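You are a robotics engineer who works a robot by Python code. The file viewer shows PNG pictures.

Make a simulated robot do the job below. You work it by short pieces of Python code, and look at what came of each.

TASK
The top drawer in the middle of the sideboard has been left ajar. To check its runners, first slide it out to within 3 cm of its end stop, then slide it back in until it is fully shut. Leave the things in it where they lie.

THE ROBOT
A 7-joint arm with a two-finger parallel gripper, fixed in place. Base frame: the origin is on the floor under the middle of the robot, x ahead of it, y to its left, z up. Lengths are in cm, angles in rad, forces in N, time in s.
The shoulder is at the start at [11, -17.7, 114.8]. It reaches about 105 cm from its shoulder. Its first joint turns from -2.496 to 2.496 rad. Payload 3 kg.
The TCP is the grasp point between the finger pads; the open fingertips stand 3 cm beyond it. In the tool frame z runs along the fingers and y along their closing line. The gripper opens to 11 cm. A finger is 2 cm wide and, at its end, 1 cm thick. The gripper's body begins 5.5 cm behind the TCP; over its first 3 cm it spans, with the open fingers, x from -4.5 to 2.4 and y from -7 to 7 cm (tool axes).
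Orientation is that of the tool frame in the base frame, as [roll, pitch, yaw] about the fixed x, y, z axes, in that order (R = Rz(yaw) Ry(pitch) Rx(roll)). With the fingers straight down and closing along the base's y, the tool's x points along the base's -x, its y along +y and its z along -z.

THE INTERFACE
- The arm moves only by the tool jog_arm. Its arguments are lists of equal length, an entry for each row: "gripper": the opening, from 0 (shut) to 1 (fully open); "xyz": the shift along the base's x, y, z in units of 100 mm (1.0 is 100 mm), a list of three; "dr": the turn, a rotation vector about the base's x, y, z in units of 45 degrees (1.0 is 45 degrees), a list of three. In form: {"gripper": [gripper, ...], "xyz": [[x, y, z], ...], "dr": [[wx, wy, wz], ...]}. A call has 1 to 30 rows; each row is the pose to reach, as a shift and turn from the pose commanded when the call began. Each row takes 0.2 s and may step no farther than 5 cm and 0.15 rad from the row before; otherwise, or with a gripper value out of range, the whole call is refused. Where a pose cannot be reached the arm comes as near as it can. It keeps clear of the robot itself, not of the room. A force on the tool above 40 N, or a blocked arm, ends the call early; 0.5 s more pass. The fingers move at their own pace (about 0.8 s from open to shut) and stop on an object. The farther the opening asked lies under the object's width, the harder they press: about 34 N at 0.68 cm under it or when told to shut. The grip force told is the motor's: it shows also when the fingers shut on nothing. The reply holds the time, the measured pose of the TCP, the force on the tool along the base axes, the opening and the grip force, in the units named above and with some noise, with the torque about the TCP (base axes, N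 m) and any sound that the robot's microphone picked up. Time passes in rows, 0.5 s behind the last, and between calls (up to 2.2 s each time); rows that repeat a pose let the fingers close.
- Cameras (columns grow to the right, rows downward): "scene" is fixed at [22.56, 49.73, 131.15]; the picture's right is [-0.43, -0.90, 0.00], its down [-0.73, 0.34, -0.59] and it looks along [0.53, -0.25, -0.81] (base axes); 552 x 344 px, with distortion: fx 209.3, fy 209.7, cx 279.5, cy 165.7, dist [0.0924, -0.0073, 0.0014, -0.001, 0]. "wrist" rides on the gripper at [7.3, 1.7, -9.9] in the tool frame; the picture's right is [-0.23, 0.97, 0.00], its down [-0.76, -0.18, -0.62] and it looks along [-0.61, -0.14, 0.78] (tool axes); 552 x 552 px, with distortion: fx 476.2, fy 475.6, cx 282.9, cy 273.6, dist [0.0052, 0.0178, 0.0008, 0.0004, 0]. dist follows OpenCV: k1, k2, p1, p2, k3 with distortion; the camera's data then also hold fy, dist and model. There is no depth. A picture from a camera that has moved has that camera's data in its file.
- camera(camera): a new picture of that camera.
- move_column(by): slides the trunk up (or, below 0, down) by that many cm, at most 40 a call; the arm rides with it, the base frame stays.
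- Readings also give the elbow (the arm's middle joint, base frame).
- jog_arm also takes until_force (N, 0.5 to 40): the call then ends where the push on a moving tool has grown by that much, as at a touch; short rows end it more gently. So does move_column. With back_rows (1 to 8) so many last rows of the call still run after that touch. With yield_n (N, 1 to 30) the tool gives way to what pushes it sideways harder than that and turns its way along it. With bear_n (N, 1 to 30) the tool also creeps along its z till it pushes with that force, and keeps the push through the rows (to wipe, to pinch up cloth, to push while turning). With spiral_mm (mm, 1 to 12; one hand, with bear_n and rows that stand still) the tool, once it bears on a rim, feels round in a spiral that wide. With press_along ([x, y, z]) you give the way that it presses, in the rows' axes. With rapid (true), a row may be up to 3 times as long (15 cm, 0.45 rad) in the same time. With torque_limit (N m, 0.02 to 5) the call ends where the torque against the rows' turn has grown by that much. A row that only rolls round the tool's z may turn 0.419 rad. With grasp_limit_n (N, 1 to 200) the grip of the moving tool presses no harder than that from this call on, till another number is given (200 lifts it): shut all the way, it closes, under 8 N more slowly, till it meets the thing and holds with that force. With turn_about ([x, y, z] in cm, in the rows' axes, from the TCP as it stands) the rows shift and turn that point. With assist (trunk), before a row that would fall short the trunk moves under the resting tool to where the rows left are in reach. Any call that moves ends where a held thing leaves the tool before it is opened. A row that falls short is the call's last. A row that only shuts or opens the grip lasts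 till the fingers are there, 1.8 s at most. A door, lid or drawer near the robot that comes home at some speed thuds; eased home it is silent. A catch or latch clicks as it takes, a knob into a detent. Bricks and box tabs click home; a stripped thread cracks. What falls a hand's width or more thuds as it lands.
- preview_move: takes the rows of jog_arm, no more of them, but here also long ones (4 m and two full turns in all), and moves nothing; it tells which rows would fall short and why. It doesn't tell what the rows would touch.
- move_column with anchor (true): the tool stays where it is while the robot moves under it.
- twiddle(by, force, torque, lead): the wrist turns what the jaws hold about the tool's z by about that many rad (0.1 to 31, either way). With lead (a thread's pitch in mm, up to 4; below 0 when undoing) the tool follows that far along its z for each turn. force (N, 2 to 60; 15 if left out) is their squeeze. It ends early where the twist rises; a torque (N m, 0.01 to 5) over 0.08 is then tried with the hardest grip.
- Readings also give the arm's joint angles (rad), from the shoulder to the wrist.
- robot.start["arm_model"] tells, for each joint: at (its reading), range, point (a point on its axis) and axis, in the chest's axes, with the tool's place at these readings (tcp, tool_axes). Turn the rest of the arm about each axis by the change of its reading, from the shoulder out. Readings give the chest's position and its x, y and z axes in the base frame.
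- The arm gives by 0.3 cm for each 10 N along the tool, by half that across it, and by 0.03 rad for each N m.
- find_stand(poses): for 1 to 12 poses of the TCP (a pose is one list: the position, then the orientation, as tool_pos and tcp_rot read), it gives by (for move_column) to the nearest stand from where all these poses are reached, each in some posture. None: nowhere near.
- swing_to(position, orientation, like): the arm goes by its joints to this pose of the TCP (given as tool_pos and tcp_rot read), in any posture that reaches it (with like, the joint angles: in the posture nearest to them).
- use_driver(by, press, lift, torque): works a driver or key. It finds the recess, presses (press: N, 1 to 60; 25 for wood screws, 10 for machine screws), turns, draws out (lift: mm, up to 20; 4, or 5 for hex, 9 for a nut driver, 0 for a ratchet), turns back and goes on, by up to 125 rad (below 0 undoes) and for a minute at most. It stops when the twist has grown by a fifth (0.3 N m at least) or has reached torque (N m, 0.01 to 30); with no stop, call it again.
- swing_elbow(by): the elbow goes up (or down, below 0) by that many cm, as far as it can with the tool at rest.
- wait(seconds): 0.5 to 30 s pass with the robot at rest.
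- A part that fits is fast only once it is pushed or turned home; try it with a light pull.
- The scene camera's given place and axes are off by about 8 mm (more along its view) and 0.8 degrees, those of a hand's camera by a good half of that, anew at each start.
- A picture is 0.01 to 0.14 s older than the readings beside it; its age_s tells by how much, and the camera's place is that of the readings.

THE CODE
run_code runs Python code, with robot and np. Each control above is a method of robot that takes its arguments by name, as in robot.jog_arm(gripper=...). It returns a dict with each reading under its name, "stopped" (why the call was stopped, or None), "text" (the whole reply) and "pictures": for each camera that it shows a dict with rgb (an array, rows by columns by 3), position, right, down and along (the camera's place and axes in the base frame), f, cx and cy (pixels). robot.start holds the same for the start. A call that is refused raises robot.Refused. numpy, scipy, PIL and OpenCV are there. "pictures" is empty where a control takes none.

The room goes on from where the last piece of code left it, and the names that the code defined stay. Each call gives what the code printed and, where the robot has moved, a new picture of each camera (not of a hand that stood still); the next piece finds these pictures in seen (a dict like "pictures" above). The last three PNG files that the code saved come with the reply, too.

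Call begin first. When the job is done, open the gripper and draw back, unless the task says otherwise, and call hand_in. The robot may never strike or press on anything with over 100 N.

Request:
begin()

```text
The code runs in /workdir/runs/start0.
clock: 0.0
tool_pos: [56.82, 22.88, 90.75]
tcp_rot: [3.141, 0.001, 3.142]
contact_force: [0.1, -0.2, -0.8]
moment: [0.01, -0.03, 0.0]
opening: 11.0
finger_force: 0.1
joint angles: [-1.566, 0.639, 0.522, 0.084, -0.34, -0.688, 0.382]
elbow: [36.63, 14.77, 110.53]
trunk travel left (down, up): [-45.4, 43.6]
chest position: [0.26, -0.15, 106.2]
chest axes: [[1.0, 0.0, -0.0014], [0.0, 1.0, -0.0003], [0.0014, 0.0003, 1.0]]
at 0 s; pictures: scene, wrist
```

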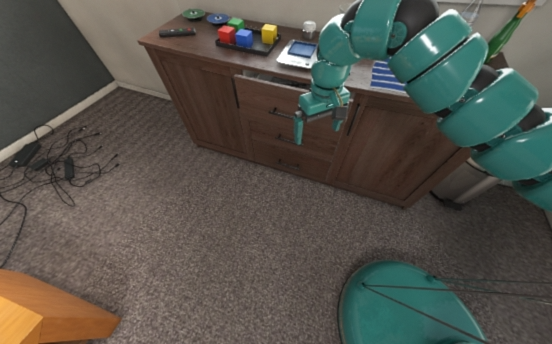

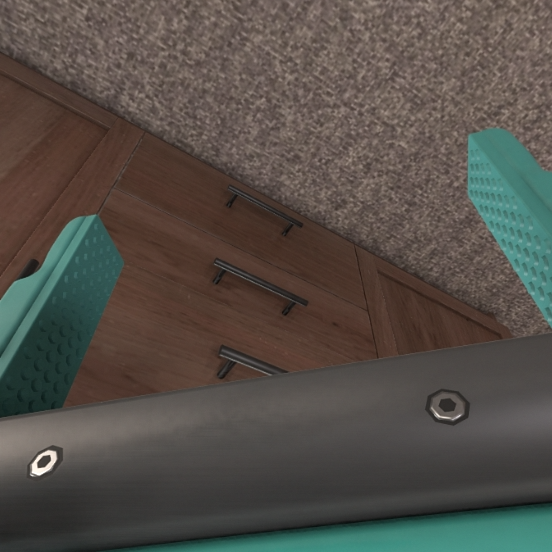

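```python
from PIL import Image
import cv2
print(robot.start.keys())
for k,v in robot.start['pictures'].items():
    print(k,{a:(b if a!='rgb' else b.shape) for a,b in v.items()})
print(robot.start['arm_model'])
s=robot.start['pictures']['scene']['rgb']
Image.fromarray(s[0:220,120:500]).resize((1520,880),Image.LANCZOS).save('s.png')
w=robot.start['pictures']['wrist']['rgb']
Image.fromarray(w).resize((1104,1104),Image.LANCZOS).save('w.png')
```

```text
dict_keys(['stopped', 'text', 'clock', 'tool_pos', 'tcp_rot', 'contact_force', 'moment', 'opening', 'finger_force', 'joint angles', 'elbow', 'trunk travel left (down, up)', 'chest position', 'chest axes', 'pictures', 'arm_model'])
scene {'position': array([ 22.56,  49.73, 131.15]), 'right': array([-0.4262, -0.9046,  0.    ]), 'down': array([-0.7302,  0.344 , -0.5902]), 'along': array([ 0.5339, -0.2516, -0.8072]), 'f': 209.3, 'cx': 279.5, 'cy': 165.7, 'fy': 209.7, 'dist': array([ 0.0924, -0.0073,  0.0014, -0.001 ,  0.    ]), 'model': 'radial', 'age_s': 0.061, 'rgb': (344, 552, 3)}
wrist {'position': array([ 49.45,  24.51, 100.47]), 'right': array([0.2255, 0.9743, 0.0013]), 'down': array([ 0.7623, -0.1772,  0.6225]), 'along': array([ 0.6067, -0.1393, -0.7826]), 'f': 476.2, 'cx': 282.9, 'cy': 273.6, 'fy': 475.6, 'dist': array([0.0052, 0.0178, 0.0008, 0.0004, 0.    ]), 'model': 'radial', 'age_s': 0.042, 'rgb': (552, 552, 3)}
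{'at': [-1.56591, 0.63897, 0.52255, 0.0843, -0.33964, -0.68714, 0.38293], 'range': [[-2.46091, 2.46091], [-0.41888, 0.64577], [-0.62832, 0.62832], [-0.29671, 0.64577], [-2.86234, 2.86234], [-0.68068, 0.68068], [-3.00197, 3.00197]], 'point': [[10.84, -17.76, 8.52], [10.91, -7.63, -7.09], [14.21, 3.79, -2.95], [36.52, 14.72, 4.54], [41.84, 16.87, 7.62], [56.44, 22.75, 4.13], [56.46, 22.75, -1.87]], 'axis': [[0.0014, 0.0003, -1.0], [3.0, -0.0145, 0.0042], [0.0059, 0.6792, -1.8811], [1.9932, -3.2639, -1.1723], [0.8173, 0.3292, 0.4729], [1.1202, -2.783, 0.0015], [0.002, 0.0002, -1.0]], 'slides': [False, False, False, False, False, False, False], 'tcp': [56.48, 22.75, -15.37], 'tool_axes': [[-1.0, 0.0002, -0.002], [0.0002, 1.0, 0.0002], [0.002, 0.0002, -1.0]]}
at 0 s; pictures: s.png, w.png
```

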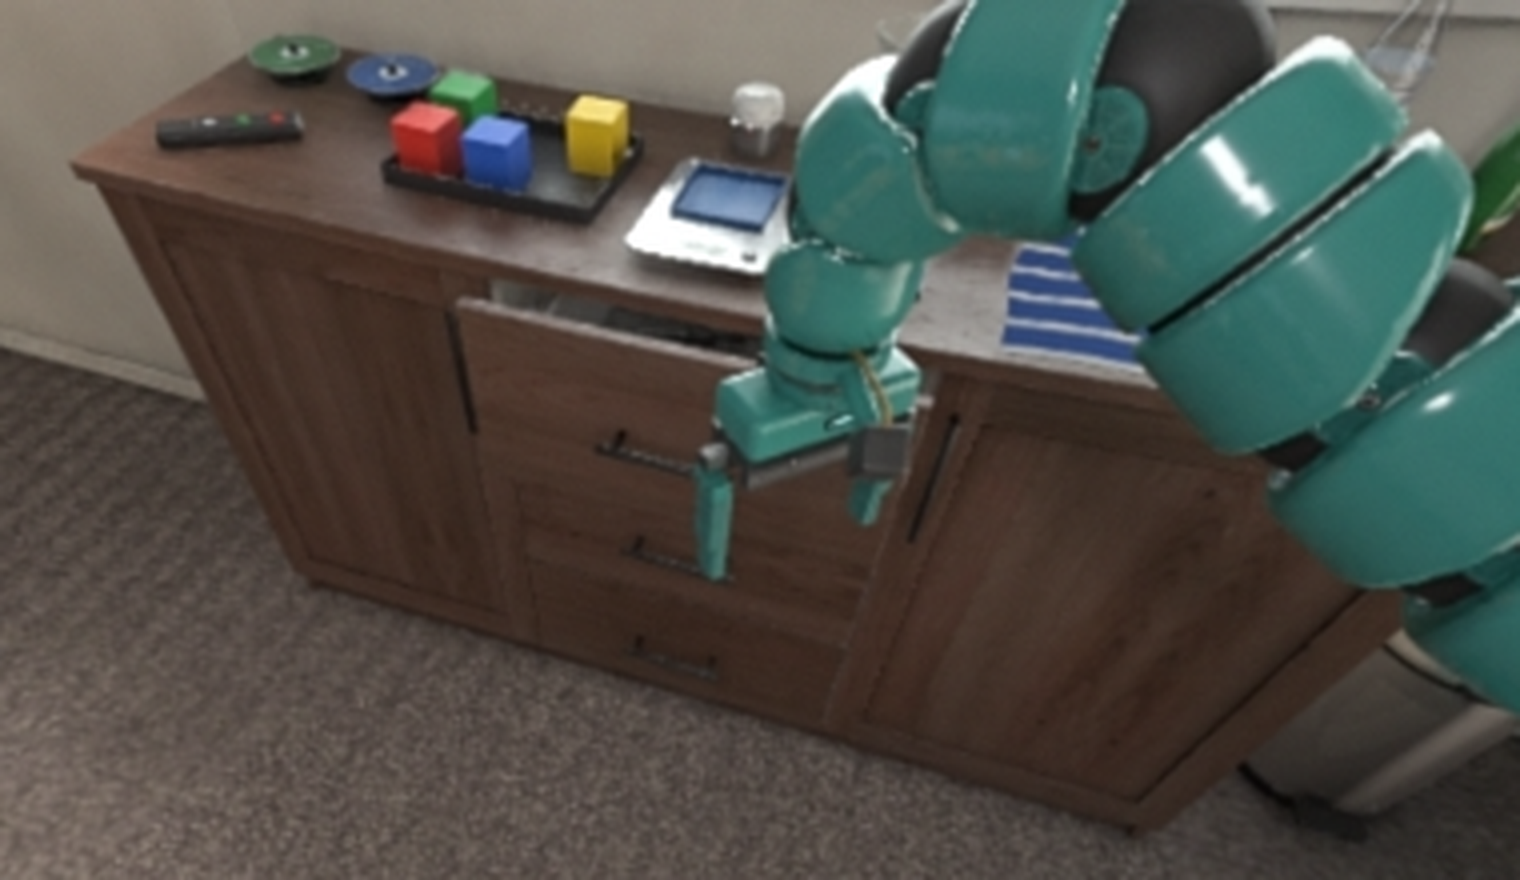

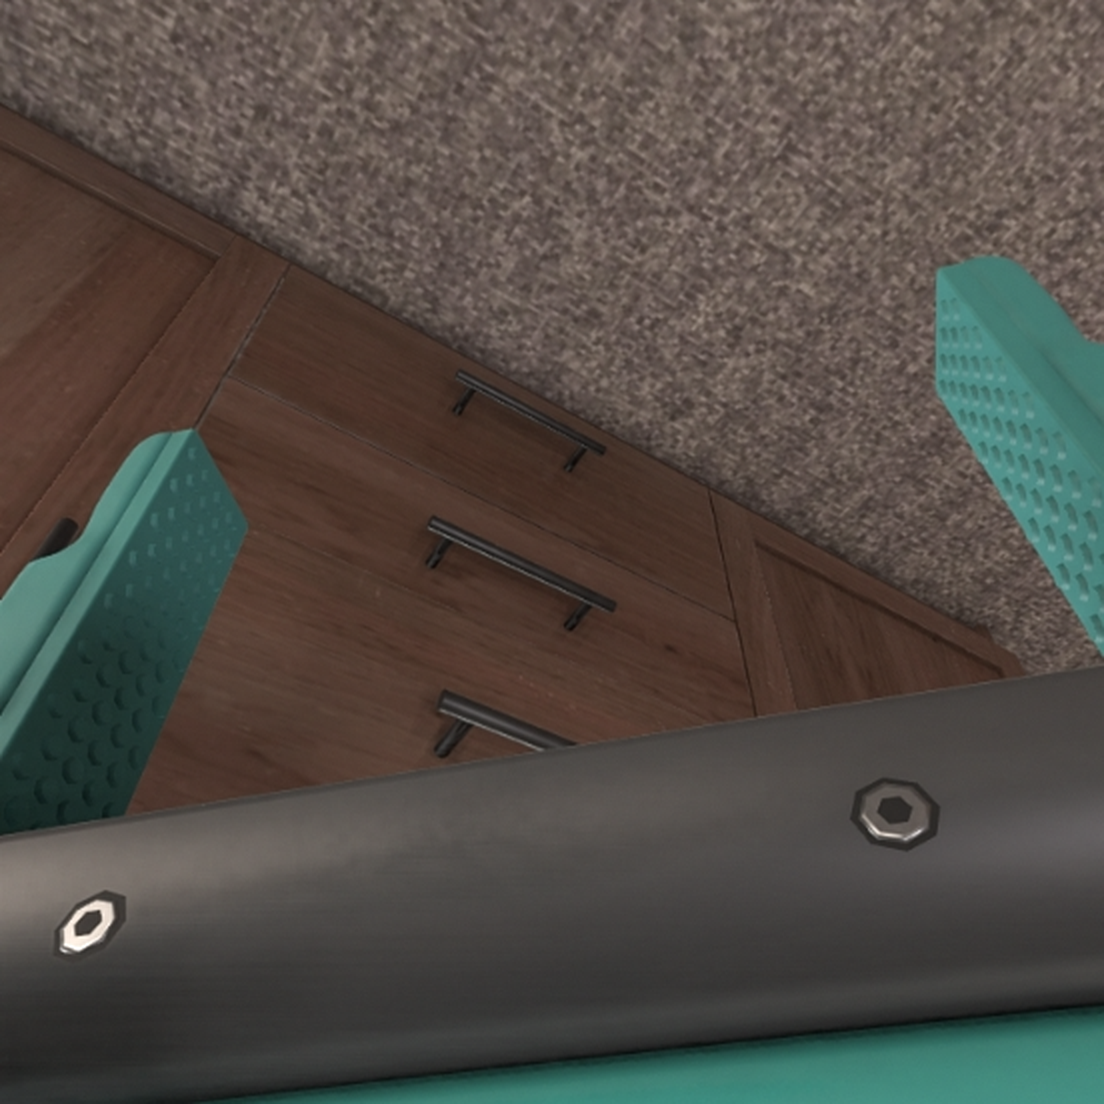

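```python
from scipy.spatial.transform import Rotation as Rot
def ray(c,uv):
    K=np.array([[c['f'],0,c['cx']],[0,c.get('fy',c['f']),c['cy']],[0,0,1.]])
    p=cv2.undistortPoints(np.array([[uv]],float),K,np.array(c['dist'],float))[0,0]
    d=p[0]*np.array(c['right'])+p[1]*np.array(c['down'])+np.array(c['along'])
    return np.array(c['position'],float),d/np.linalg.norm(d)
def proj(c,P):
    K=np.array([[c['f'],0,c['cx']],[0,c.get('fy',c['f']),c['cy']],[0,0,1.]])
    R=np.array([c['right'],c['down'],c['along']])
    q=(np.atleast_2d(P)-c['position'])@R.T
    return cv2.projectPoints(q,np.zeros(3),np.zeros(3),K,np.array(c['dist'],float))[0][:,0]
def tri(*obs):
    A=np.zeros((3,3));b=np.zeros(3);rs=[]
    for c,uv in obs:
        o,d=ray(c,uv);M=np.eye(3)-np.outer(d,d);A+=M;b+=M@o;rs.append((o,M))
    P=np.linalg.solve(A,b)
    return P.round(2),[round(float(np.linalg.norm(M@(P-o))),2) for o,M in rs]
def onplane(c,uv,p0,n):
    o,d=ray(c,uv);return o+d*((np.array(p0)-o)@n)/(d@np.array(n))
S0=robot.start['pictures']['scene'];W0=robot.start['pictures']['wrist']
sc=lambda x,y:(120+x/4-.375,y/4-.375)
print(tri((S0,sc(717,675)),(W0,(229,187))))
print(tri((S0,sc(625,652)),(W0,(302,225))))
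print(tri((S0,sc(733,578)),(W0,(215,262))))
print(tri((S0,sc(622,550)),(W0,(307,303))))
print(tri((S0,sc(830,725)),(W0,(144,132))))
print(tri((S0,sc(535,642)),(W0,(355,245))))
for p in [(310,580),(1135,835)]: print(onplane(S0,sc(*p),[0,0,0],[0,0,1]))
```

```text
(array([88.36,  5.14, 21.1 ]), [0.27, 0.27])
(array([98.79, 16.78, 21.82]), [0.56, 0.56])
(array([85.85,  6.32, 47.59]), [0.38, 0.38])
(array([97.28, 17.24, 46.77]), [0.13, 0.13])
(array([ 77.76, -10.57,  10.9 ]), [1.09, 1.09])
(array([116.85,  26.66,   7.84]), [0.14, 0.14])
[157.7213347   61.09157046   0.        ]
[ 43.27737385 -50.11584858   0.        ]
at 0 s; pictures: none, as the robot has not moved
```

```python
last=robot.start
def Rof(r): return Rot.from_euler('xyz',r['tcp_rot']).as_matrix()
def eul(R): return Rot.from_matrix(R).as_euler('xyz').tolist()
ang=np.radians(44)
u=np.array([np.cos(ang),np.sin(ang),0]);n=np.array([-np.sin(ang),np.cos(ang),0]);Z=np.array([0,0,1.])
def graspR(pitch,sgn,yaw=0):
    p=np.radians(pitch)
    z=-n*np.cos(p)-Z*np.sin(p)
    x=sgn*u
    R=np.array([x,np.cross(z,x),z]).T
    return Rot.from_rotvec(Z*np.radians(yaw)).as_matrix()@R
H=np.array([86,17.5,72.])
for pitch in (0,15,30,45):
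  for sgn in (1,-1):
    R=graspR(pitch,sgn)
    poses=[list(H+n*d)+eul(R) for d in (-9,0,10,20,30,40)]
    r=robot.find_stand(poses=poses)
    print(pitch,sgn,r['text'])
```

```text
0 1 by: None
0 -1 by: None
15 1 by: None
15 -1 by: None
30 1 by: None
30 -1 by: None
45 1 by: None
45 -1 by: None
at 0 s; pictures: scene, wrist
```

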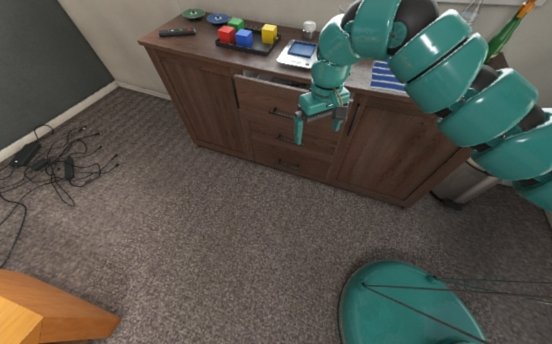

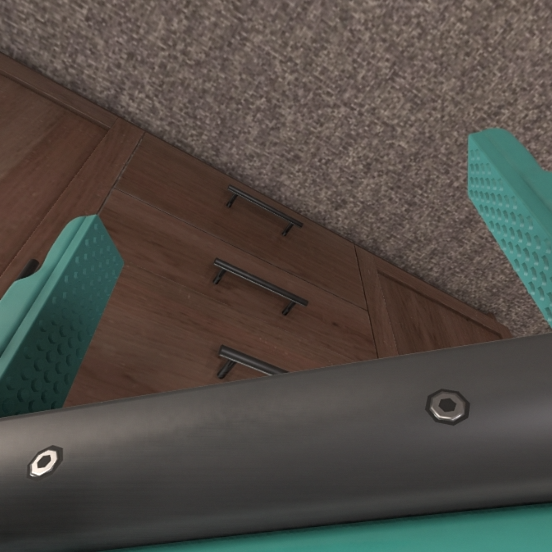

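```python
from scipy.optimize import least_squares
AM=robot.start['arm_model']
q0=np.array(AM['at']);rng=np.array(AM['range']);pts=np.array(AM['point']);axs=np.array(AM['axis'])
chest0=np.array(robot.start['chest position']);CA=np.array(robot.start['chest axes']).T
def fk(q,dz=0,links=False):
    R=np.eye(3);t=np.zeros(3);L=[]
    for i in range(7):
        L.append(R@pts[i]+t)
        Ri=Rot.from_rotvec(axs[i]*(q[i]-q0[i])).as_matrix()
        t=R@(pts[i]-Ri@pts[i])+t;R=R@Ri
    P=CA@(R@np.array(AM['tcp'])+t)+chest0+[0,0,dz]
    Rt=CA@R@np.array(AM['tool_axes']).T
    if links: return P,Rt,np.array([CA@l+chest0+[0,0,dz] for l in L])
    return P,Rt
print(fk(q0,links=True))
def ik(P,R,dz,qs):
    def f(q):
        p,r=fk(q,dz)
        return np.r_[p-P,30*Rot.from_matrix(r@R.T).as_rotvec(),0.02*(q-qs)]
    s=least_squares(f,np.clip(qs,rng[:,0]+1e-3,rng[:,1]-1e-3),bounds=(rng[:,0],rng[:,1]),max_nfev=60)
    return s.x,np.linalg.norm(s.fun[:6])
for pitch,yaw in [(0,0),(30,0),(45,0),(0,20),(0,35),(30,20),(45,20),(30,35)]:
    R=graspR(pitch,1,yaw)
    out=[]
    for d in (-9,0,10,20,30,40):
        out.append(robot.find_stand(poses=[list(H+n*d)+eul(R)])['text'])
    print(pitch,yaw,out)
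```

```text
(array([56.718482, 22.595389, 90.744103]), array([[-1.00000280e+00,  2.00280000e-04,  6.00000000e-04],
       [ 1.99400000e-04,  1.00000006e+00, -1.00000000e-04],
       [-6.00060000e-04, -1.00280000e-04, -1.00000286e+00]]), array([[ 11.111928, -17.907444, 114.710152],
       [ 11.160074,  -7.782127,  99.097015],
       [ 14.46587 ,   3.639115, 103.228969],
       [ 36.786356,  14.571362, 110.684456],
       [ 42.110668,  16.722286, 113.756363],
       [ 56.705782,  22.601239, 110.244159],
       [ 56.717382,  22.599439, 104.244131]]))
0 0 ['by: None', 'by: None', 'by: None', 'by: None', 'by: None', 'by: None']
30 0 ['by: None', 'by: None', 'by: None', 'by: None', 'by: None', 'by: None']
45 0 ['by: None', 'by: None', 'by: None', 'by: None', 'by: None', 'by: None']
0 20 ['by: None', 'by: None', 'by: None', 'by: None', 'by: None', 'by: None']
0 35 ['by: -40.0', 'by: -30.0', 'by: -30.0', 'by: -30.0', 'by: -40.0', 'by: None']
30 20 ['by: None', 'by: None', 'by: None', 'by: None', 'by: None', 'by: None']
45 20 ['by: None', 'by: None', 'by: None', 'by: None', 'by: None', 'by: None']
30 35 ['by: -20.0', 'by: -30.0', 'by: -30.0', 'by: -30.0', 'by: -20.0', 'by: None']
at 0 s; pictures: scene, wrist
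```

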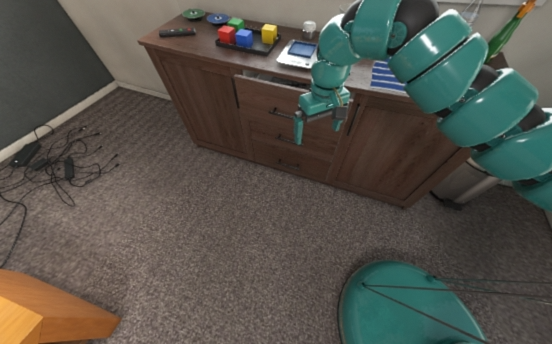

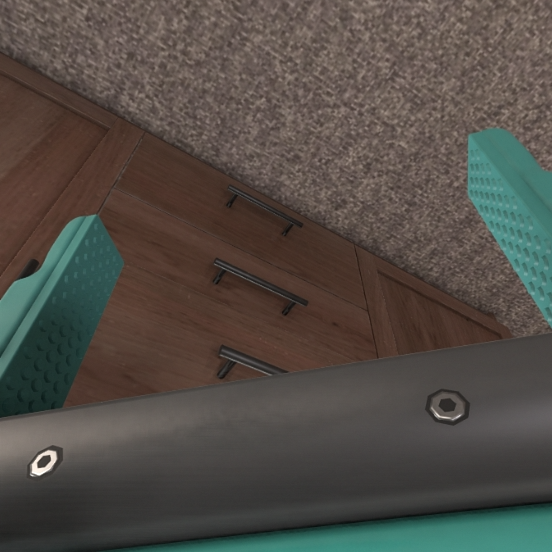

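```python
P0=np.array([77.8,-10.6,0])
import time
t0=time.time()
for pitch,yaw in [(0,40),(0,50),(20,45),(20,55),(35,50)]:
  for dz in (-20,-30,-40):
    R=graspR(pitch,1,yaw)
    q=np.array([-0.9,0.4,0.3,0.1,0,0,0.]);out=[]
    for d in (10,-9,0,10,20,30,35):
        q,e=ik(H+n*d,R,dz,q)
        L=fk(q,dz,True)[2]
        out.append((round(e,1),round(float((L[3]-P0)@n)),round(L[3][2])))
    print(pitch,yaw,dz,[tuple(map(float,o)) for o in out[1:]],q.round(2))
print(time.time()-t0)
```

```text
0 40 -20 [(1.1, 21.0, 75.0), (0.0, 25.0, 71.0), (0.0, 32.0, 69.0), (0.0, 39.0, 70.0), (0.4, 48.0, 75.0), (1.7, 51.0, 75.0)] [-1.25  0.46  0.19  0.02  1.58  0.32  0.13]
0 40 -30 [(0.7, 21.0, 71.0), (0.0, 24.0, 72.0), (0.0, 30.0, 73.0), (0.0, 38.0, 72.0), (0.1, 48.0, 71.0), (1.4, 51.0, 71.0)] [-1.25  0.51  0.19  0.02  1.61  0.32 -0.04]
0 40 -40 [(1.9, 21.0, 66.0), (0.0, 27.0, 67.0), (0.0, 32.0, 67.0), (0.0, 40.0, 67.0), (1.3, 48.0, 67.0), (2.5, 51.0, 67.0)] [-1.25  0.57  0.19  0.01  1.64  0.31 -0.21]
0 50 -20 [(0.0, 21.0, 78.0), (0.0, 25.0, 83.0), (0.0, 31.0, 85.0), (0.0, 38.0, 84.0), (0.0, 46.0, 82.0), (0.0, 49.0, 79.0)] [-1.12  0.49  0.1  -0.04  1.36  0.29  0.34]
0 50 -30 [(0.0, 21.0, 75.0), (0.0, 26.0, 80.0), (0.0, 32.0, 82.0), (0.0, 38.0, 81.0), (0.0, 45.0, 79.0), (0.0, 49.0, 77.0)] [-1.14  0.56  0.12 -0.07  1.4   0.28  0.22]
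0 50 -40 [(0.4, 20.0, 66.0), (0.0, 22.0, 68.0), (0.0, 28.0, 68.0), (0.0, 35.0, 68.0), (0.0, 44.0, 67.0), (0.0, 50.0, 67.0)] [-1.19  0.57  0.16  0.01  1.69  0.27 -0.23]
20 45 -20 [(0.5, 21.0, 78.0), (0.0, 23.0, 80.0), (0.0, 29.0, 81.0), (0.0, 36.0, 80.0), (0.0, 45.0, 79.0), (0.3, 51.0, 79.0)] [-1.23  0.49  0.19 -0.02  1.93  0.29 -0.08]
20 45 -30 [(1.0, 21.0, 74.0), (0.0, 24.0, 77.0), (0.0, 30.0, 79.0), (0.0, 37.0, 77.0), (0.0, 46.0, 75.0), (0.9, 51.0, 75.0)] [-1.23  0.54  0.18 -0.02  1.97  0.3  -0.24]
20 45 -40 [(3.0, 22.0, 70.0), (1.1, 27.0, 70.0), (0.1, 34.0, 71.0), (0.4, 40.0, 71.0), (1.8, 47.0, 71.0), (3.0, 50.0, 70.0)] [-1.22  0.6   0.17 -0.03  2.    0.31 -0.39]
20 55 -20 [(0.0, 19.0, 82.0), (0.0, 22.0, 87.0), (0.0, 28.0, 88.0), (0.0, 35.0, 87.0), (0.0, 42.0, 85.0), (0.0, 46.0, 84.0)] [-0.93  0.53 -0.02 -0.1   1.72  0.25  0.14]
20 55 -30 [(0.0, 20.0, 77.0), (0.0, 22.0, 81.0), (0.0, 28.0, 82.0), (0.0, 34.0, 81.0), (0.0, 42.0, 79.0), (0.0, 46.0, 77.0)] [-0.91  0.57 -0.04 -0.06  1.94  0.28 -0.16]
20 55 -40 [(1.5, 26.0, 71.0), (0.0, 32.0, 67.0), (0.0, 40.0, 65.0), (0.0, 48.0, 65.0), (0.0, 55.0, 68.0), (0.6, 59.0, 72.0)] [-1.21  0.61 -0.03  0.1  -0.99 -0.48  2.38]
35 50 -20 [(1.4, 21.0, 81.0), (0.0, 23.0, 82.0), (0.0, 28.0, 84.0), (0.0, 35.0, 82.0), (0.0, 44.0, 81.0), (0.0, 50.0, 81.0)] [-1.2   0.51  0.17 -0.05  2.22  0.27 -0.31]
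35 50 -30 [(2.5, 26.0, 77.0), (0.2, 32.0, 78.0), (0.0, 40.0, 73.0), (0.0, 47.0, 73.0), (0.2, 55.0, 78.0), (1.2, 58.0, 78.0)] [-1.19  0.57 -0.01  0.11 -0.83 -0.53  2.42]
35 50 -40 [(5.1, 26.0, 73.0), (2.9, 32.0, 74.0), (1.7, 40.0, 74.0), (1.7, 47.0, 74.0), (2.8, 54.0, 74.0), (3.8, 57.0, 74.0)] [-1.18  0.63 -0.02  0.11 -0.83 -0.55  2.32]
21.441640615463257
at 0 s; pictures: none, as the robot has not moved
```

```python
def rows(P,R,g,step=2.5,astep=0.08,frm=None):
    f=frm or last
    p0=np.array(f['tool_pos']);R0=Rof(f)
    dp=np.array(P)-p0;rv=Rot.from_matrix(R@R0.T).as_rotvec()
    N=int(max(1,np.ceil(np.linalg.norm(dp)/step),np.ceil(np.linalg.norm(rv)/astep)))
    N=min(N,30)
    ts=np.arange(1,N+1)/N
    return dict(gripper=[float(g)]*N,xyz=[(dp*t/10).tolist() for t in ts],dr=[(rv*t/(np.pi/4)).tolist() for t in ts])
def go(P,R,g,step=2.5,astep=0.08,**kw):
    global last
    last=robot.jog_arm(**rows(P,R,g,step,astep),**kw);print(last['text']);return last
Rg=graspR(5,1,50)
print(Rg.round(2), np.degrees(Rot.from_matrix(Rg@Rof(last).T).magnitude()))
Pl=H+n*20-u*6+Z*29
print(Pl)
print(robot.preview_move(**rows(Pl,Rg,1))['text'])
```

```text
[[-0.07  0.09  0.99]
 [ 1.    0.01  0.07]
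 [ 0.    1.   -0.09]] 114.70286142701603
[ 67.79079379  27.71884578 101.        ]
would fall short: row 5, 6, 7, 8, 9, 10, 11, 12, 13, 14, 15, 16, 17, 18, 19, 20, 21, 22, 23, 24, 25, 26 (row 5: joint 3, 6 at its end (1 is at the shoulder); short by 0.5 cm and 0.087 rad; another posture of the arm reaches the last pose; with assist the robot looks for a place from which the rows are in reach)
at 0 s; pictures: scene, wrist
```

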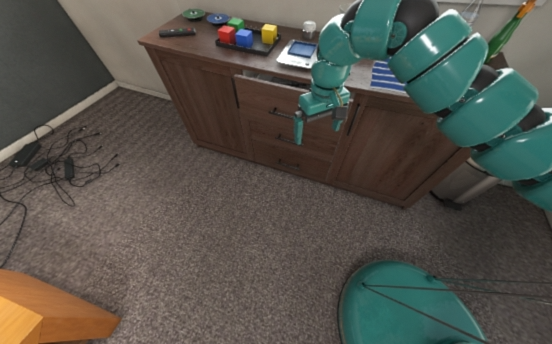

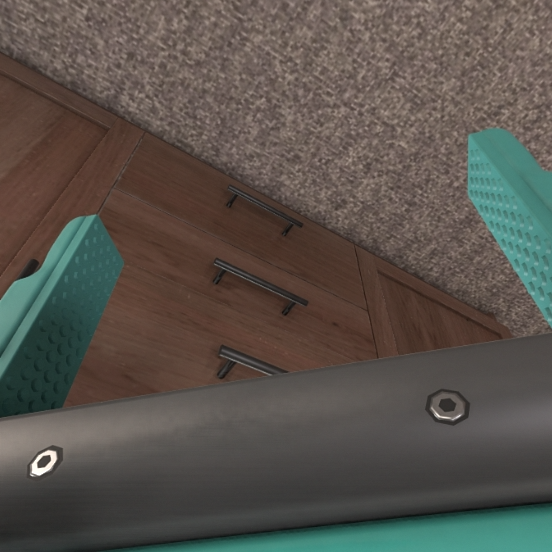

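```python
Pl=H+n*22+Z*29
for qs in ([-1.1,0.5,0.1,-0.05,1.4,0.3,0.2],[-1.3,0.55,0.1,0.1,-1.2,-0.4,2.8],[-1.3,0.55,0.1,0.1,-1.6,-0.4,-2.8]):
    q,e=ik(Pl,Rg,0,np.array(qs));print(q.round(2),e)
    for t in np.linspace(0,1,7):
        p,r,L=fk(q0+(q-q0)*t,0,True)
        print('  ',p.round(0),round((p-P0)@n),L[3].round(0),round((L[3]-P0)@n),L[5].round(0))
```

```text
[-0.78  0.6   0.   -0.13  1.36  0.24  0.36] 0.0010603360438210536
   [57. 23. 91.] 39 [ 37.  15. 111.] 47 [ 57.  23. 110.]
   [61. 34. 91.] 44 [ 39.  15. 111.] 46 [ 57.  27. 109.]
   [62. 43. 95.] 49 [ 41.  15. 112.] 44 [ 56.  30. 108.]
   [63. 48. 99.] 52 [ 42.  15. 112.] 43 [ 54.  32. 106.]
   [ 66.  47. 103.] 50 [ 44.  14. 112.] 42 [ 53.  33. 105.]
   [ 69.  42. 103.] 44 [ 45.  14. 111.] 40 [ 52.  33. 104.]
   [ 71.  33. 101.] 37 [ 46.  13. 110.] 38 [ 51.  32. 103.]
[-1.56  0.51  0.35  0.07 -1.2  -0.29  2.72] 0.0001026031474867021
   [57. 23. 91.] 39 [ 37.  15. 111.] 47 [ 57.  23. 110.]
   [61. 22. 90.] 35 [ 36.  16. 110.] 48 [ 56.  24. 109.]
   [65. 22. 91.] 32 [ 35.  18. 108.] 50 [ 55.  26. 108.]
   [68. 23. 93.] 31 [ 34.  20. 107.] 52 [ 55.  27. 107.]
   [70. 25. 96.] 31 [ 33.  21. 105.] 54 [ 54.  29. 105.]
   [71. 29. 99.] 33 [ 33.  23. 103.] 55 [ 53.  30. 104.]
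   [ 71.  33. 101.] 37 [ 31.  24. 101.] 57 [ 51.  32. 103.]
[-1.5   0.56  0.3  -0.08 -1.73 -0.28 -2.9 ] 1.3709738210944756e-05
   [57. 23. 91.] 39 [ 37.  15. 111.] 47 [ 57.  23. 110.]
   [60. 20. 89.] 34 [ 36.  16. 110.] 48 [ 56.  24. 108.]
   [64. 17. 90.] 30 [ 35.  18. 110.] 50 [ 56.  25. 106.]
   [67. 17. 93.] 27 [ 35.  19. 109.] 52 [ 55.  26. 105.]
   [70. 20. 97.] 27 [ 34.  21. 108.] 53 [ 54.  27. 104.]
   [ 72.  25. 100.] 30 [ 33.  22. 107.] 55 [ 53.  29. 104.]
   [ 71.  33. 101.] 37 [ 32.  24. 106.] 57 [ 51.  32. 103.]
at 0 s; pictures: none, as the robot has not moved
```

```python
q,e=ik(Pl,Rg,0,np.array([-1.1,0.5,0.1,-0.05,1.4,0.3,0.2]))
last=robot.swing_to(position=Pl.tolist(),orientation=eul(Rg),like=q.tolist());print(last['text'])
```

```text
clock: 5.2
tool_pos: [70.7, 33.31, 101.05]
tcp_rot: [1.66, 0.001, 1.642]
contact_force: [-0.2, 0.2, -0.2]
moment: [-0.01, 0.04, 0.0]
opening: 11.0
finger_force: 0.0
joint angles: [-1.845, 0.602, 0.59, -0.009, 1.588, 0.202, -0.222]
elbow: [29.42, 19.8, 102.33]
trunk travel left (down, up): [-45.4, 43.6]
chest position: [0.02, 0.11, 105.34]
chest axes: [[1.0, 0.0, -0.0012], [0.0, 1.0, -0.0006], [0.0012, 0.0006, 1.0]]
at 5 s; pictures: scene, wrist
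```

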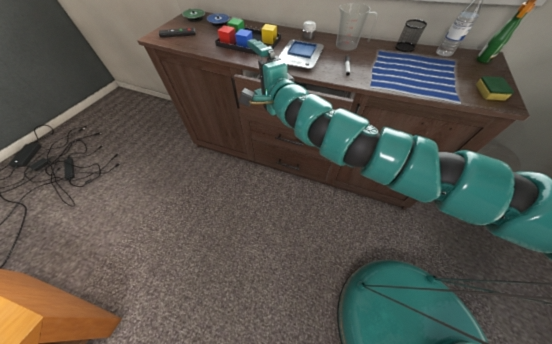

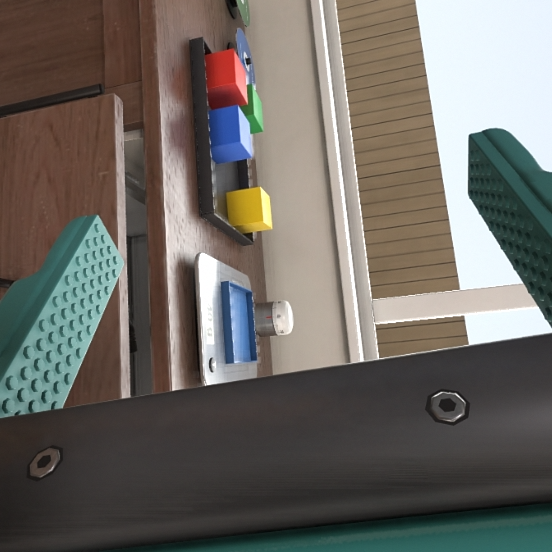

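```python
W1=seen['wrist'];S1=seen['scene']
last=robot.move_column(by=-13);print(last['text'])
W2=robot.camera(camera='wrist')['pictures']['wrist']
last=robot.move_column(by=-13);print(last['text'])
W3=robot.camera(camera='wrist')['pictures']['wrist']
def big(c,name,k=2): Image.fromarray(c['rgb']).resize((552*k,c['rgb'].shape[0]*k),Image.LANCZOS).save(name)
big(W2,'w2.png');big(W3,'w3.png')
```

```text
clock: 7.2
tool_pos: [70.67, 33.34, 88.13]
tcp_rot: [1.66, 0.001, 1.642]
contact_force: [-0.7, -0.7, -0.7]
moment: [0.04, 0.02, 0.02]
opening: 11.0
finger_force: 0.0
joint angles: [-1.847, 0.604, 0.592, -0.009, 1.58, 0.202, -0.222]
elbow: [29.25, 19.68, 89.12]
trunk travel left (down, up): [-31.6, 57.4]
chest position: [0.06, 0.1, 92.28]
chest axes: [[1.0, 0.0, -0.0011], [0.0, 1.0, -0.0006], [0.0011, 0.0006, 1.0]]
clock: 9.3
tool_pos: [70.57, 33.36, 75.09]
tcp_rot: [1.66, 0.001, 1.642]
contact_force: [1.1, 0.0, -0.6]
moment: [-0.02, -0.05, 0.01]
opening: 11.0
finger_force: 0.0
joint angles: [-1.847, 0.606, 0.592, -0.01, 1.573, 0.202, -0.222]
elbow: [29.49, 19.71, 76.16]
trunk travel left (down, up): [-18.6, 70.4]
chest position: [0.18, 0.04, 79.15]
chest axes: [[1.0, 0.0, -0.0011], [0.0, 1.0, -0.0006], [0.0011, 0.0006, 1.0]]
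at 9 s; pictures: scene, wrist, w2.png, w3.png
```

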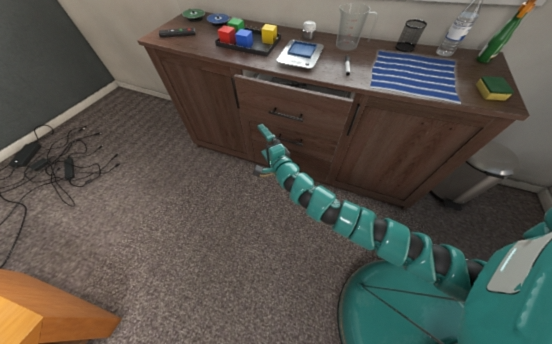

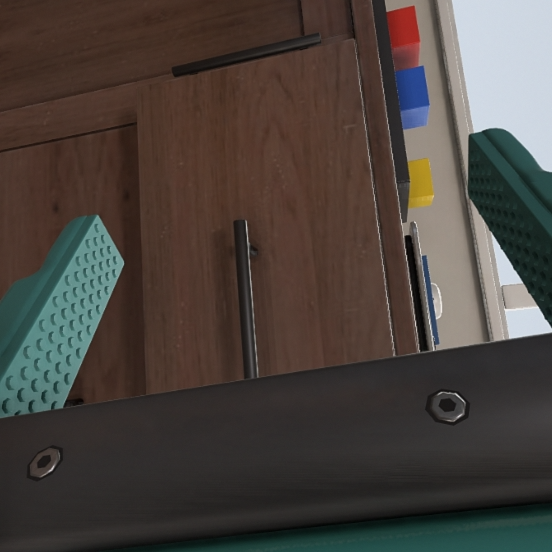

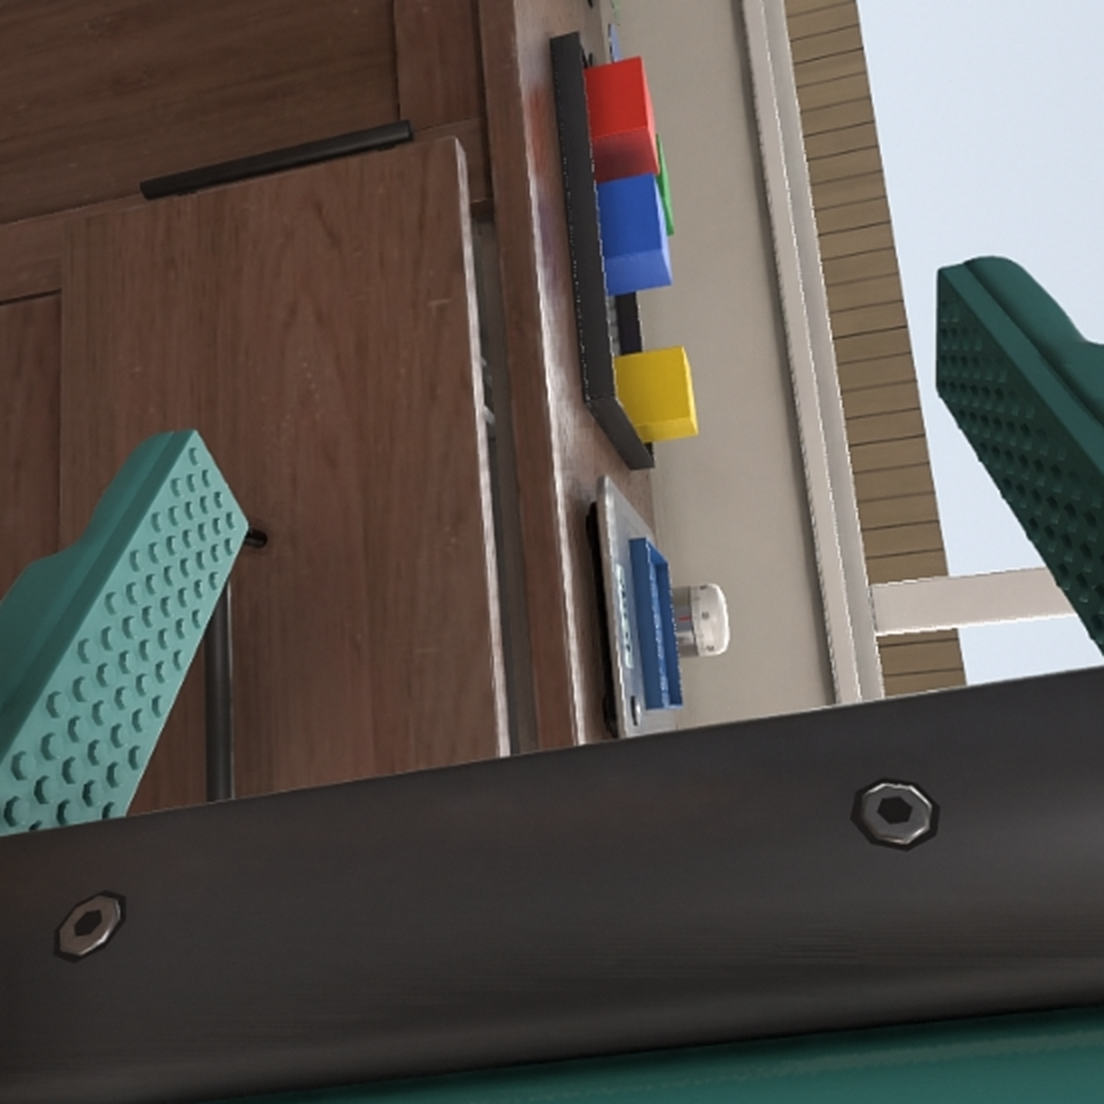

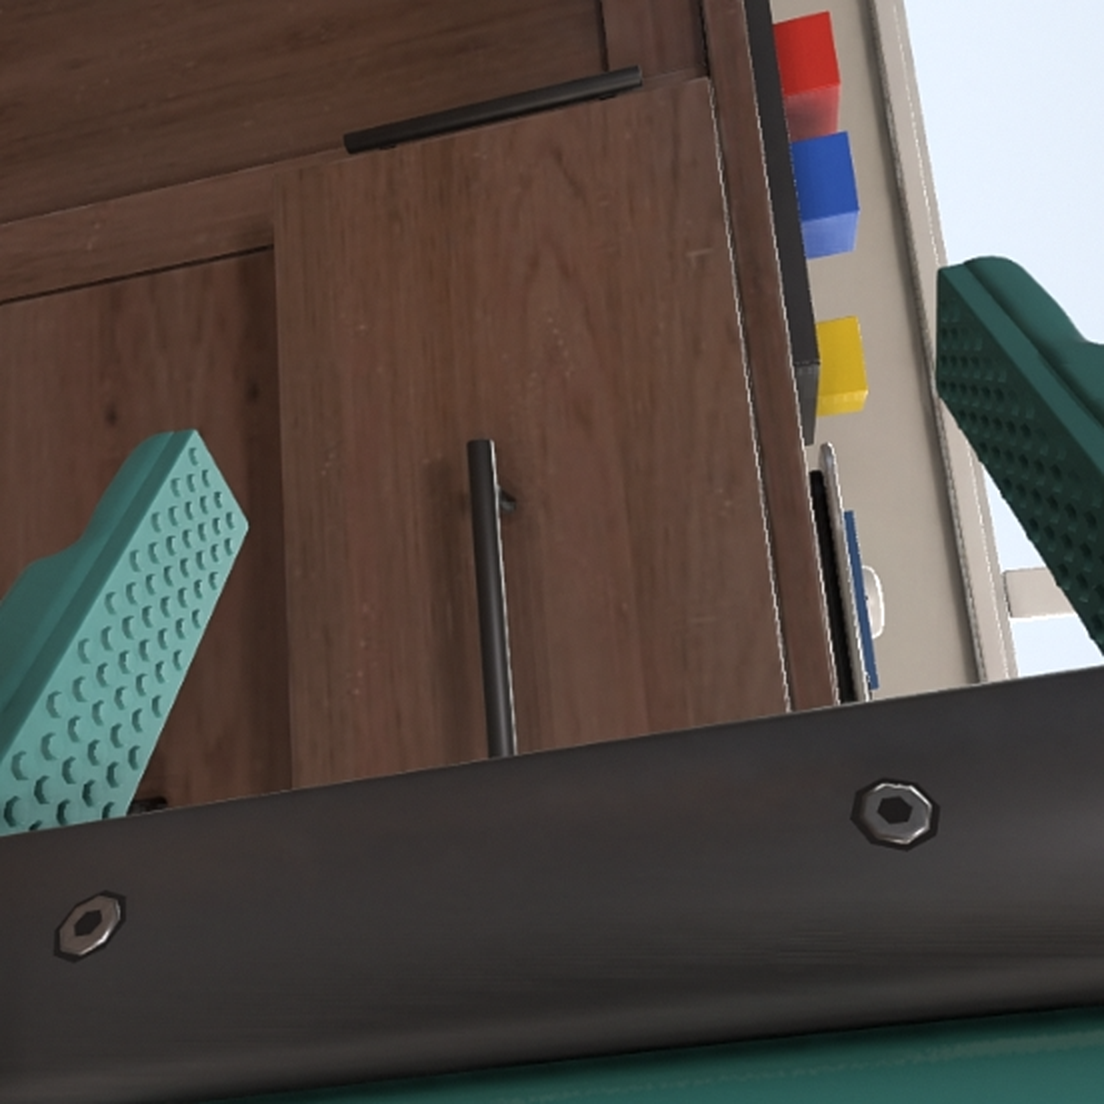

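```python
S3=seen['scene']
Image.fromarray(S3['rgb'][50:190,210:390]).resize((1440,1120),Image.LANCZOS).save('s.png')
h=lambda x,y:(x/2-.25,y/2-.25)
print('drawer TL corner',tri((W1,(117,94.5)),(W2,h(455,138)),(W3,h(708,78))))
print('drawer BL corner',tri((W2,h(63,222)),(W3,h(273,175))))
print('post foot',tri((W2,h(260,539)),(W3,h(508,502))))
print('door handle top',tri((W1,(102,89)),(W2,h(411,129)),(W3,h(641,76))))
print('door handle bot',tri((W2,h(142,190)),(W3,h(346,144))))
P=np.array(last['tool_pos'])-u*11-n*2-Z*2
print(robot.preview_move(**rows(P,Rg,1))['text'])
```

```text
drawer TL corner (array([112.01,  31.11,  77.28]), [0.13, 0.14, 0.03])
drawer BL corner (array([111.27,  31.42,  54.27]), [0.12, 0.12])
post foot (array([97.4 , 17.62, 65.84]), [0.03, 0.03])
door handle top (array([115.78,  31.36,  73.91]), [0.1, 0.18, 0.07])
door handle bot (array([115.23,  31.5 ,  57.26]), [0.13, 0.13])
every row is in reach
at 9 s; pictures: scene, wrist, s.png
```

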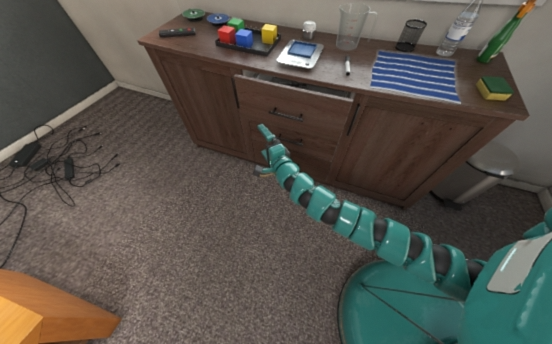

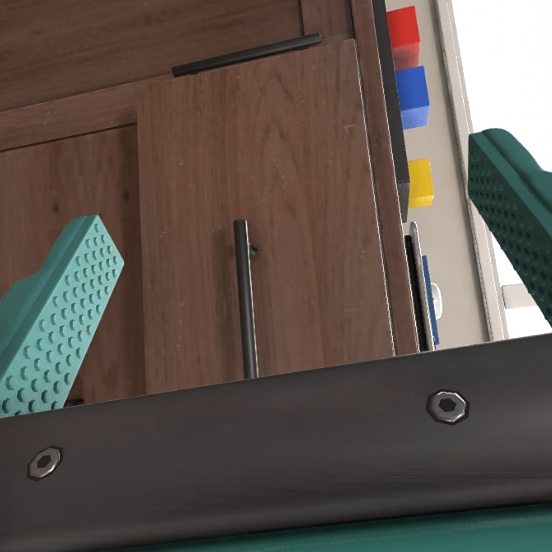

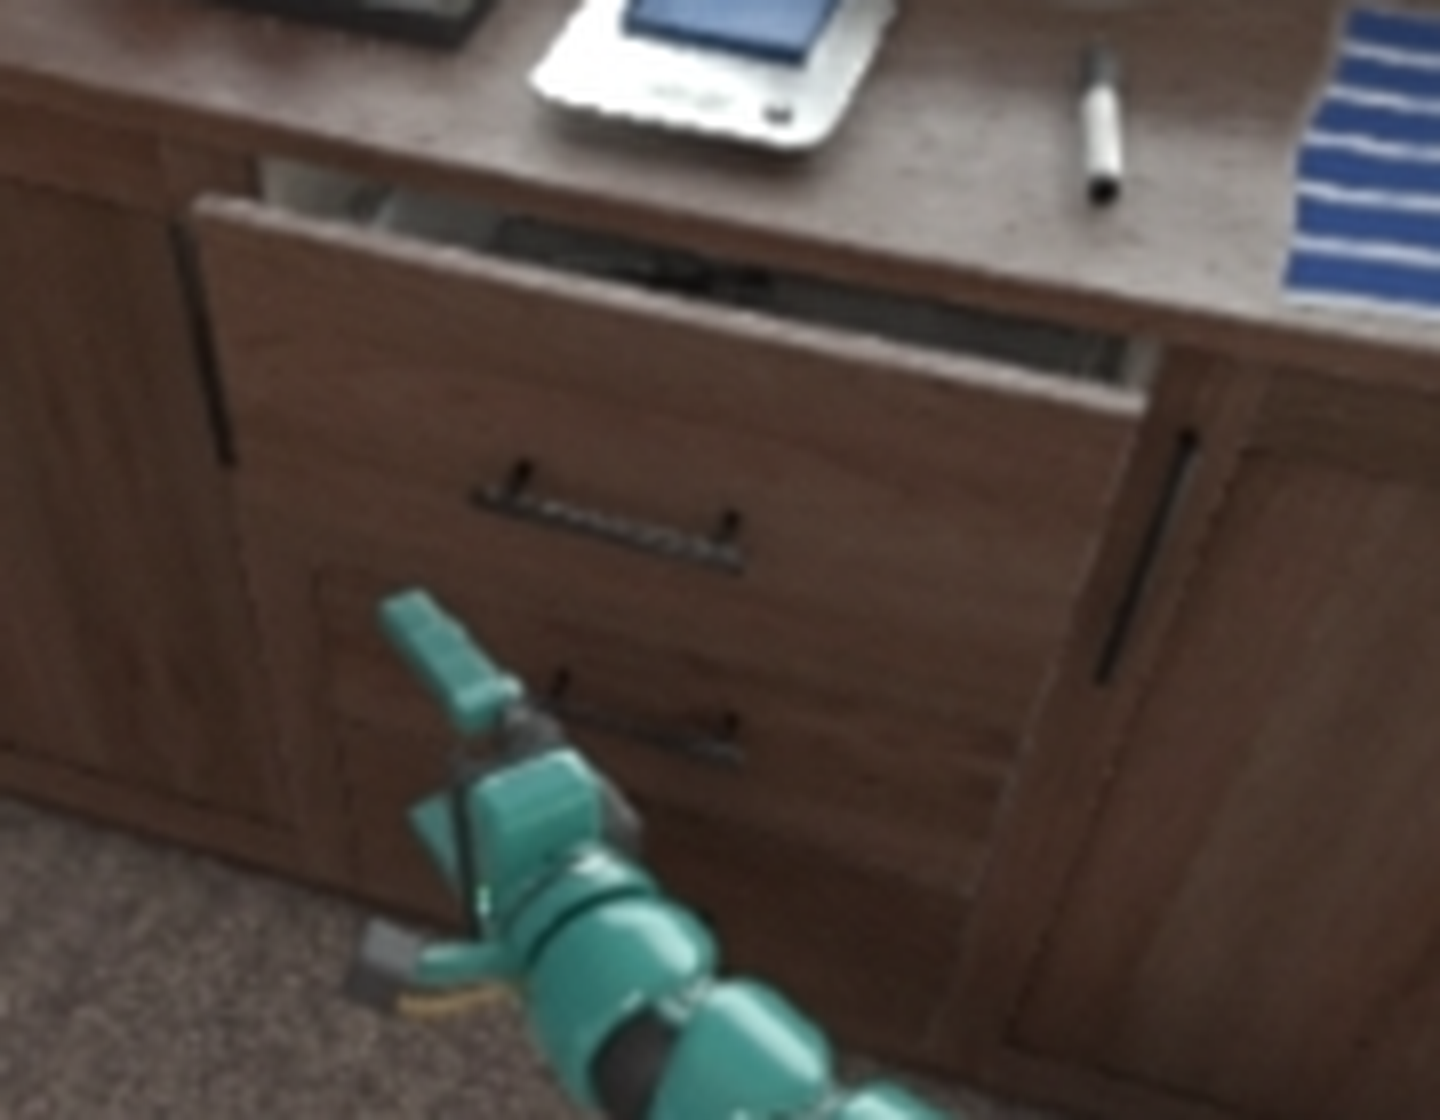

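```python
P=np.array(last['tool_pos'])-u*12-n*5-Z*6
print(robot.preview_move(**rows(P,Rg,1))['text'])
r=go(P,Rg,1,step=1.5)
W4=robot.camera(camera='wrist')['pictures']['wrist'];big(W4,'w4.png')
```

```text
every row is in reach
clock: 13.0
tool_pos: [65.57, 21.36, 69.0]
tcp_rot: [1.656, 0.001, 1.641]
contact_force: [0.9, -1.2, -0.7]
moment: [-0.02, 0.0, -0.03]
opening: 11.0
finger_force: 0.1
joint angles: [-1.251, 0.225, 0.492, 0.459, 2.88, 0.527, -0.803]
elbow: [36.9, 4.65, 56.17]
joints allow a turn about the tool's z of: [4.189, -2.094]
trunk travel left (down, up): [-15.8, 73.2]
chest position: [0.16, 0.02, 76.58]
chest axes: [[1.0, 0.0, -0.0013], [0.0, 1.0, 0.0001], [0.0013, -0.0001, 1.0]]
at 13 s; pictures: scene, wrist, w4.png
```

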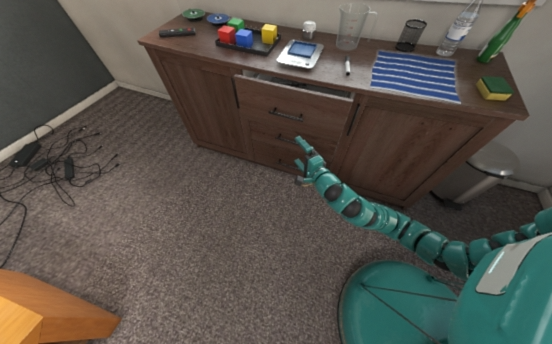

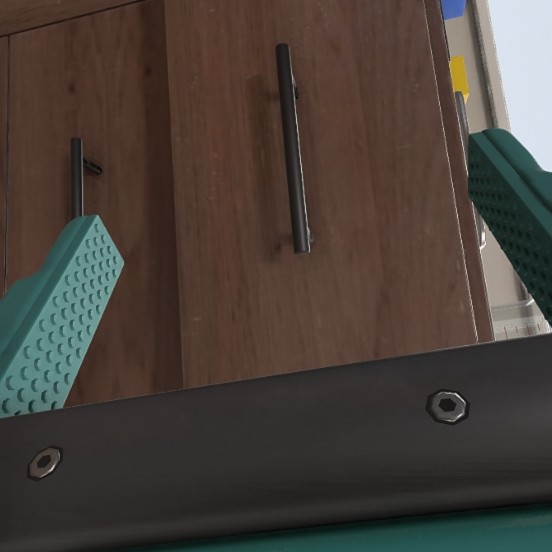

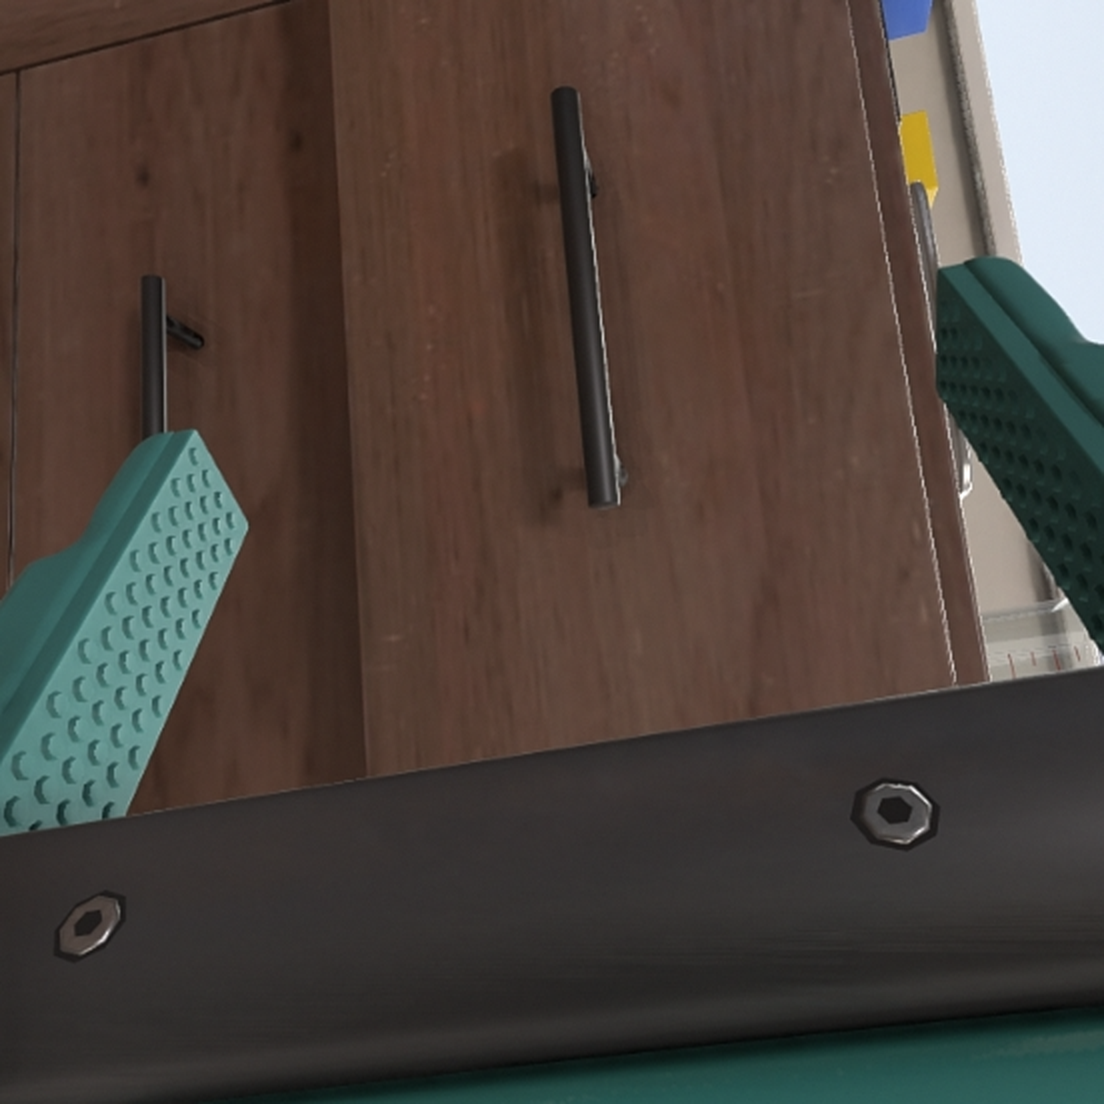

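```python
s8=lambda x,y:(210+x/8-.4375,50+y/8-.4375)
print('bar far end',tri((W3,h(481,441)),(W4,h(564,90))),tri((W3,h(481,441)),(W4,h(564,90)),(S3,s8(472,495))))
print('bar near end',tri((W0,h(442,699)),(W4,h(604,503))),tri((W0,h(442,699)),(W4,h(604,503)),(S3,s8(745,562))))
print('mid bar far end',tri((W0,h(614,607)),(W4,h(153,277))))
print('mid post foot',tri((W0,h(570,626)),(W4,h(199,342))))
print('mid drawer bottom far corner',tri((W0,h(733,618)),(W4,h(19,70))))
# direction from horizontal edges
for c,a,b,z in [(W1,(117,94.5),(119.5,220),77.28),(W2,h(455,138),h(499,755),77.28),(W4,h(328,0),h(366,775),54.3),(W0,h(0,102),h(990,630),9),(S3,s8(195,205),s8(1143,410),77.28),(S3,(139,41),(528,115),80)]:
    A=onplane(c,a,[0,0,z],Z);B=onplane(c,b,[0,0,z],Z);d=A-B
    print(A.round(1),B.round(1),np.degrees(np.arctan2(d[1],d[0]))%180,np.linalg.norm(d))
```

```text
bar far end (array([95.62, 21.9 , 65.98]), [0.08, 0.08]) (array([96.59, 21.24, 65.84]), [0.16, 0.55, 0.68])
bar near end (array([84.93,  9.57, 65.75]), [0.02, 0.02]) (array([84.83,  9.3 , 65.82]), [0.28, 0.31, 0.58])
mid bar far end (array([102.08,  16.51,  41.68]), [0.04, 0.04])
mid post foot (array([103.03,  12.45,  41.96]), [0.07, 0.07])
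mid drawer bottom far corner (array([116.19,  26.37,  30.54]), [0.15, 0.15])
[112.1  31.   77.3] [101.8  20.9  77.3] 44.56678080574792 14.357181159867812
[111.8  31.3  77.3] [89.7  9.1 77.3] 45.05454284598283 31.2776423150338
[106.   26.4  54.3] [80.7  0.8 54.3] 45.3849802516573 36.049904599722296
[ 59.6 -29.4   9. ] [146.5  59.4   9. ] 45.609660448018815 124.2103954195587
[112.9  30.   77.3] [74.9 -7.5 77.3] 44.61427201404601 53.299372359917506
[152.8  63.3  80. ] [ 40.3 -49.   80. ] 44.962367377246025 159.02112557012816
at 13 s; pictures: none, as the robot has not moved
```

```python
ang=np.radians(45)
u=np.array([np.cos(ang),np.sin(ang),0]);n=np.array([-np.sin(ang),np.cos(ang),0])
def UN(a,b,z): return a*u+b*n+z*Z
def un(P): P=np.array(P);return np.array([P@u,P@n,P[2]]).round(2)
def path(wps,g=1):
    p0=np.array(last['tool_pos']);R0=Rof(last)
    return dict(gripper=[g]*len(wps),xyz=[((np.array(P)-p0)/10).tolist() for P,R in wps],dr=[(Rot.from_matrix(R@R0.T).as_rotvec()/(np.pi/4)).tolist() for P,R in wps])
print(un(last['tool_pos']),un(last['elbow']))
for yaw in (35,40,45,50):
    R=graspR(0,1,yaw)
    ns=[-42,-52.5,-45,-38,-33,-29,-25,-21,-35,-52,-57,-60,-61]
    wps=[(UN(72,b,65.85),R) for b in ns]
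    print(yaw,robot.preview_move(**path(wps))['text'])
    print(robot.find_stand(poses=[list(UN(72,b,65.85))+eul(R) for b in (-61,-52,-40,-30,-24)])['text'])
```

```text
[ 61.47 -31.26  69.  ] [ 29.38 -22.8   56.17]
35 every row is in reach
by: -10.0
40 every row is in reach
by: -10.0
45 every row is in reach
by: -10.0
50 every row is in reach
by: -10.0
at 13 s; pictures: scene, wrist
```

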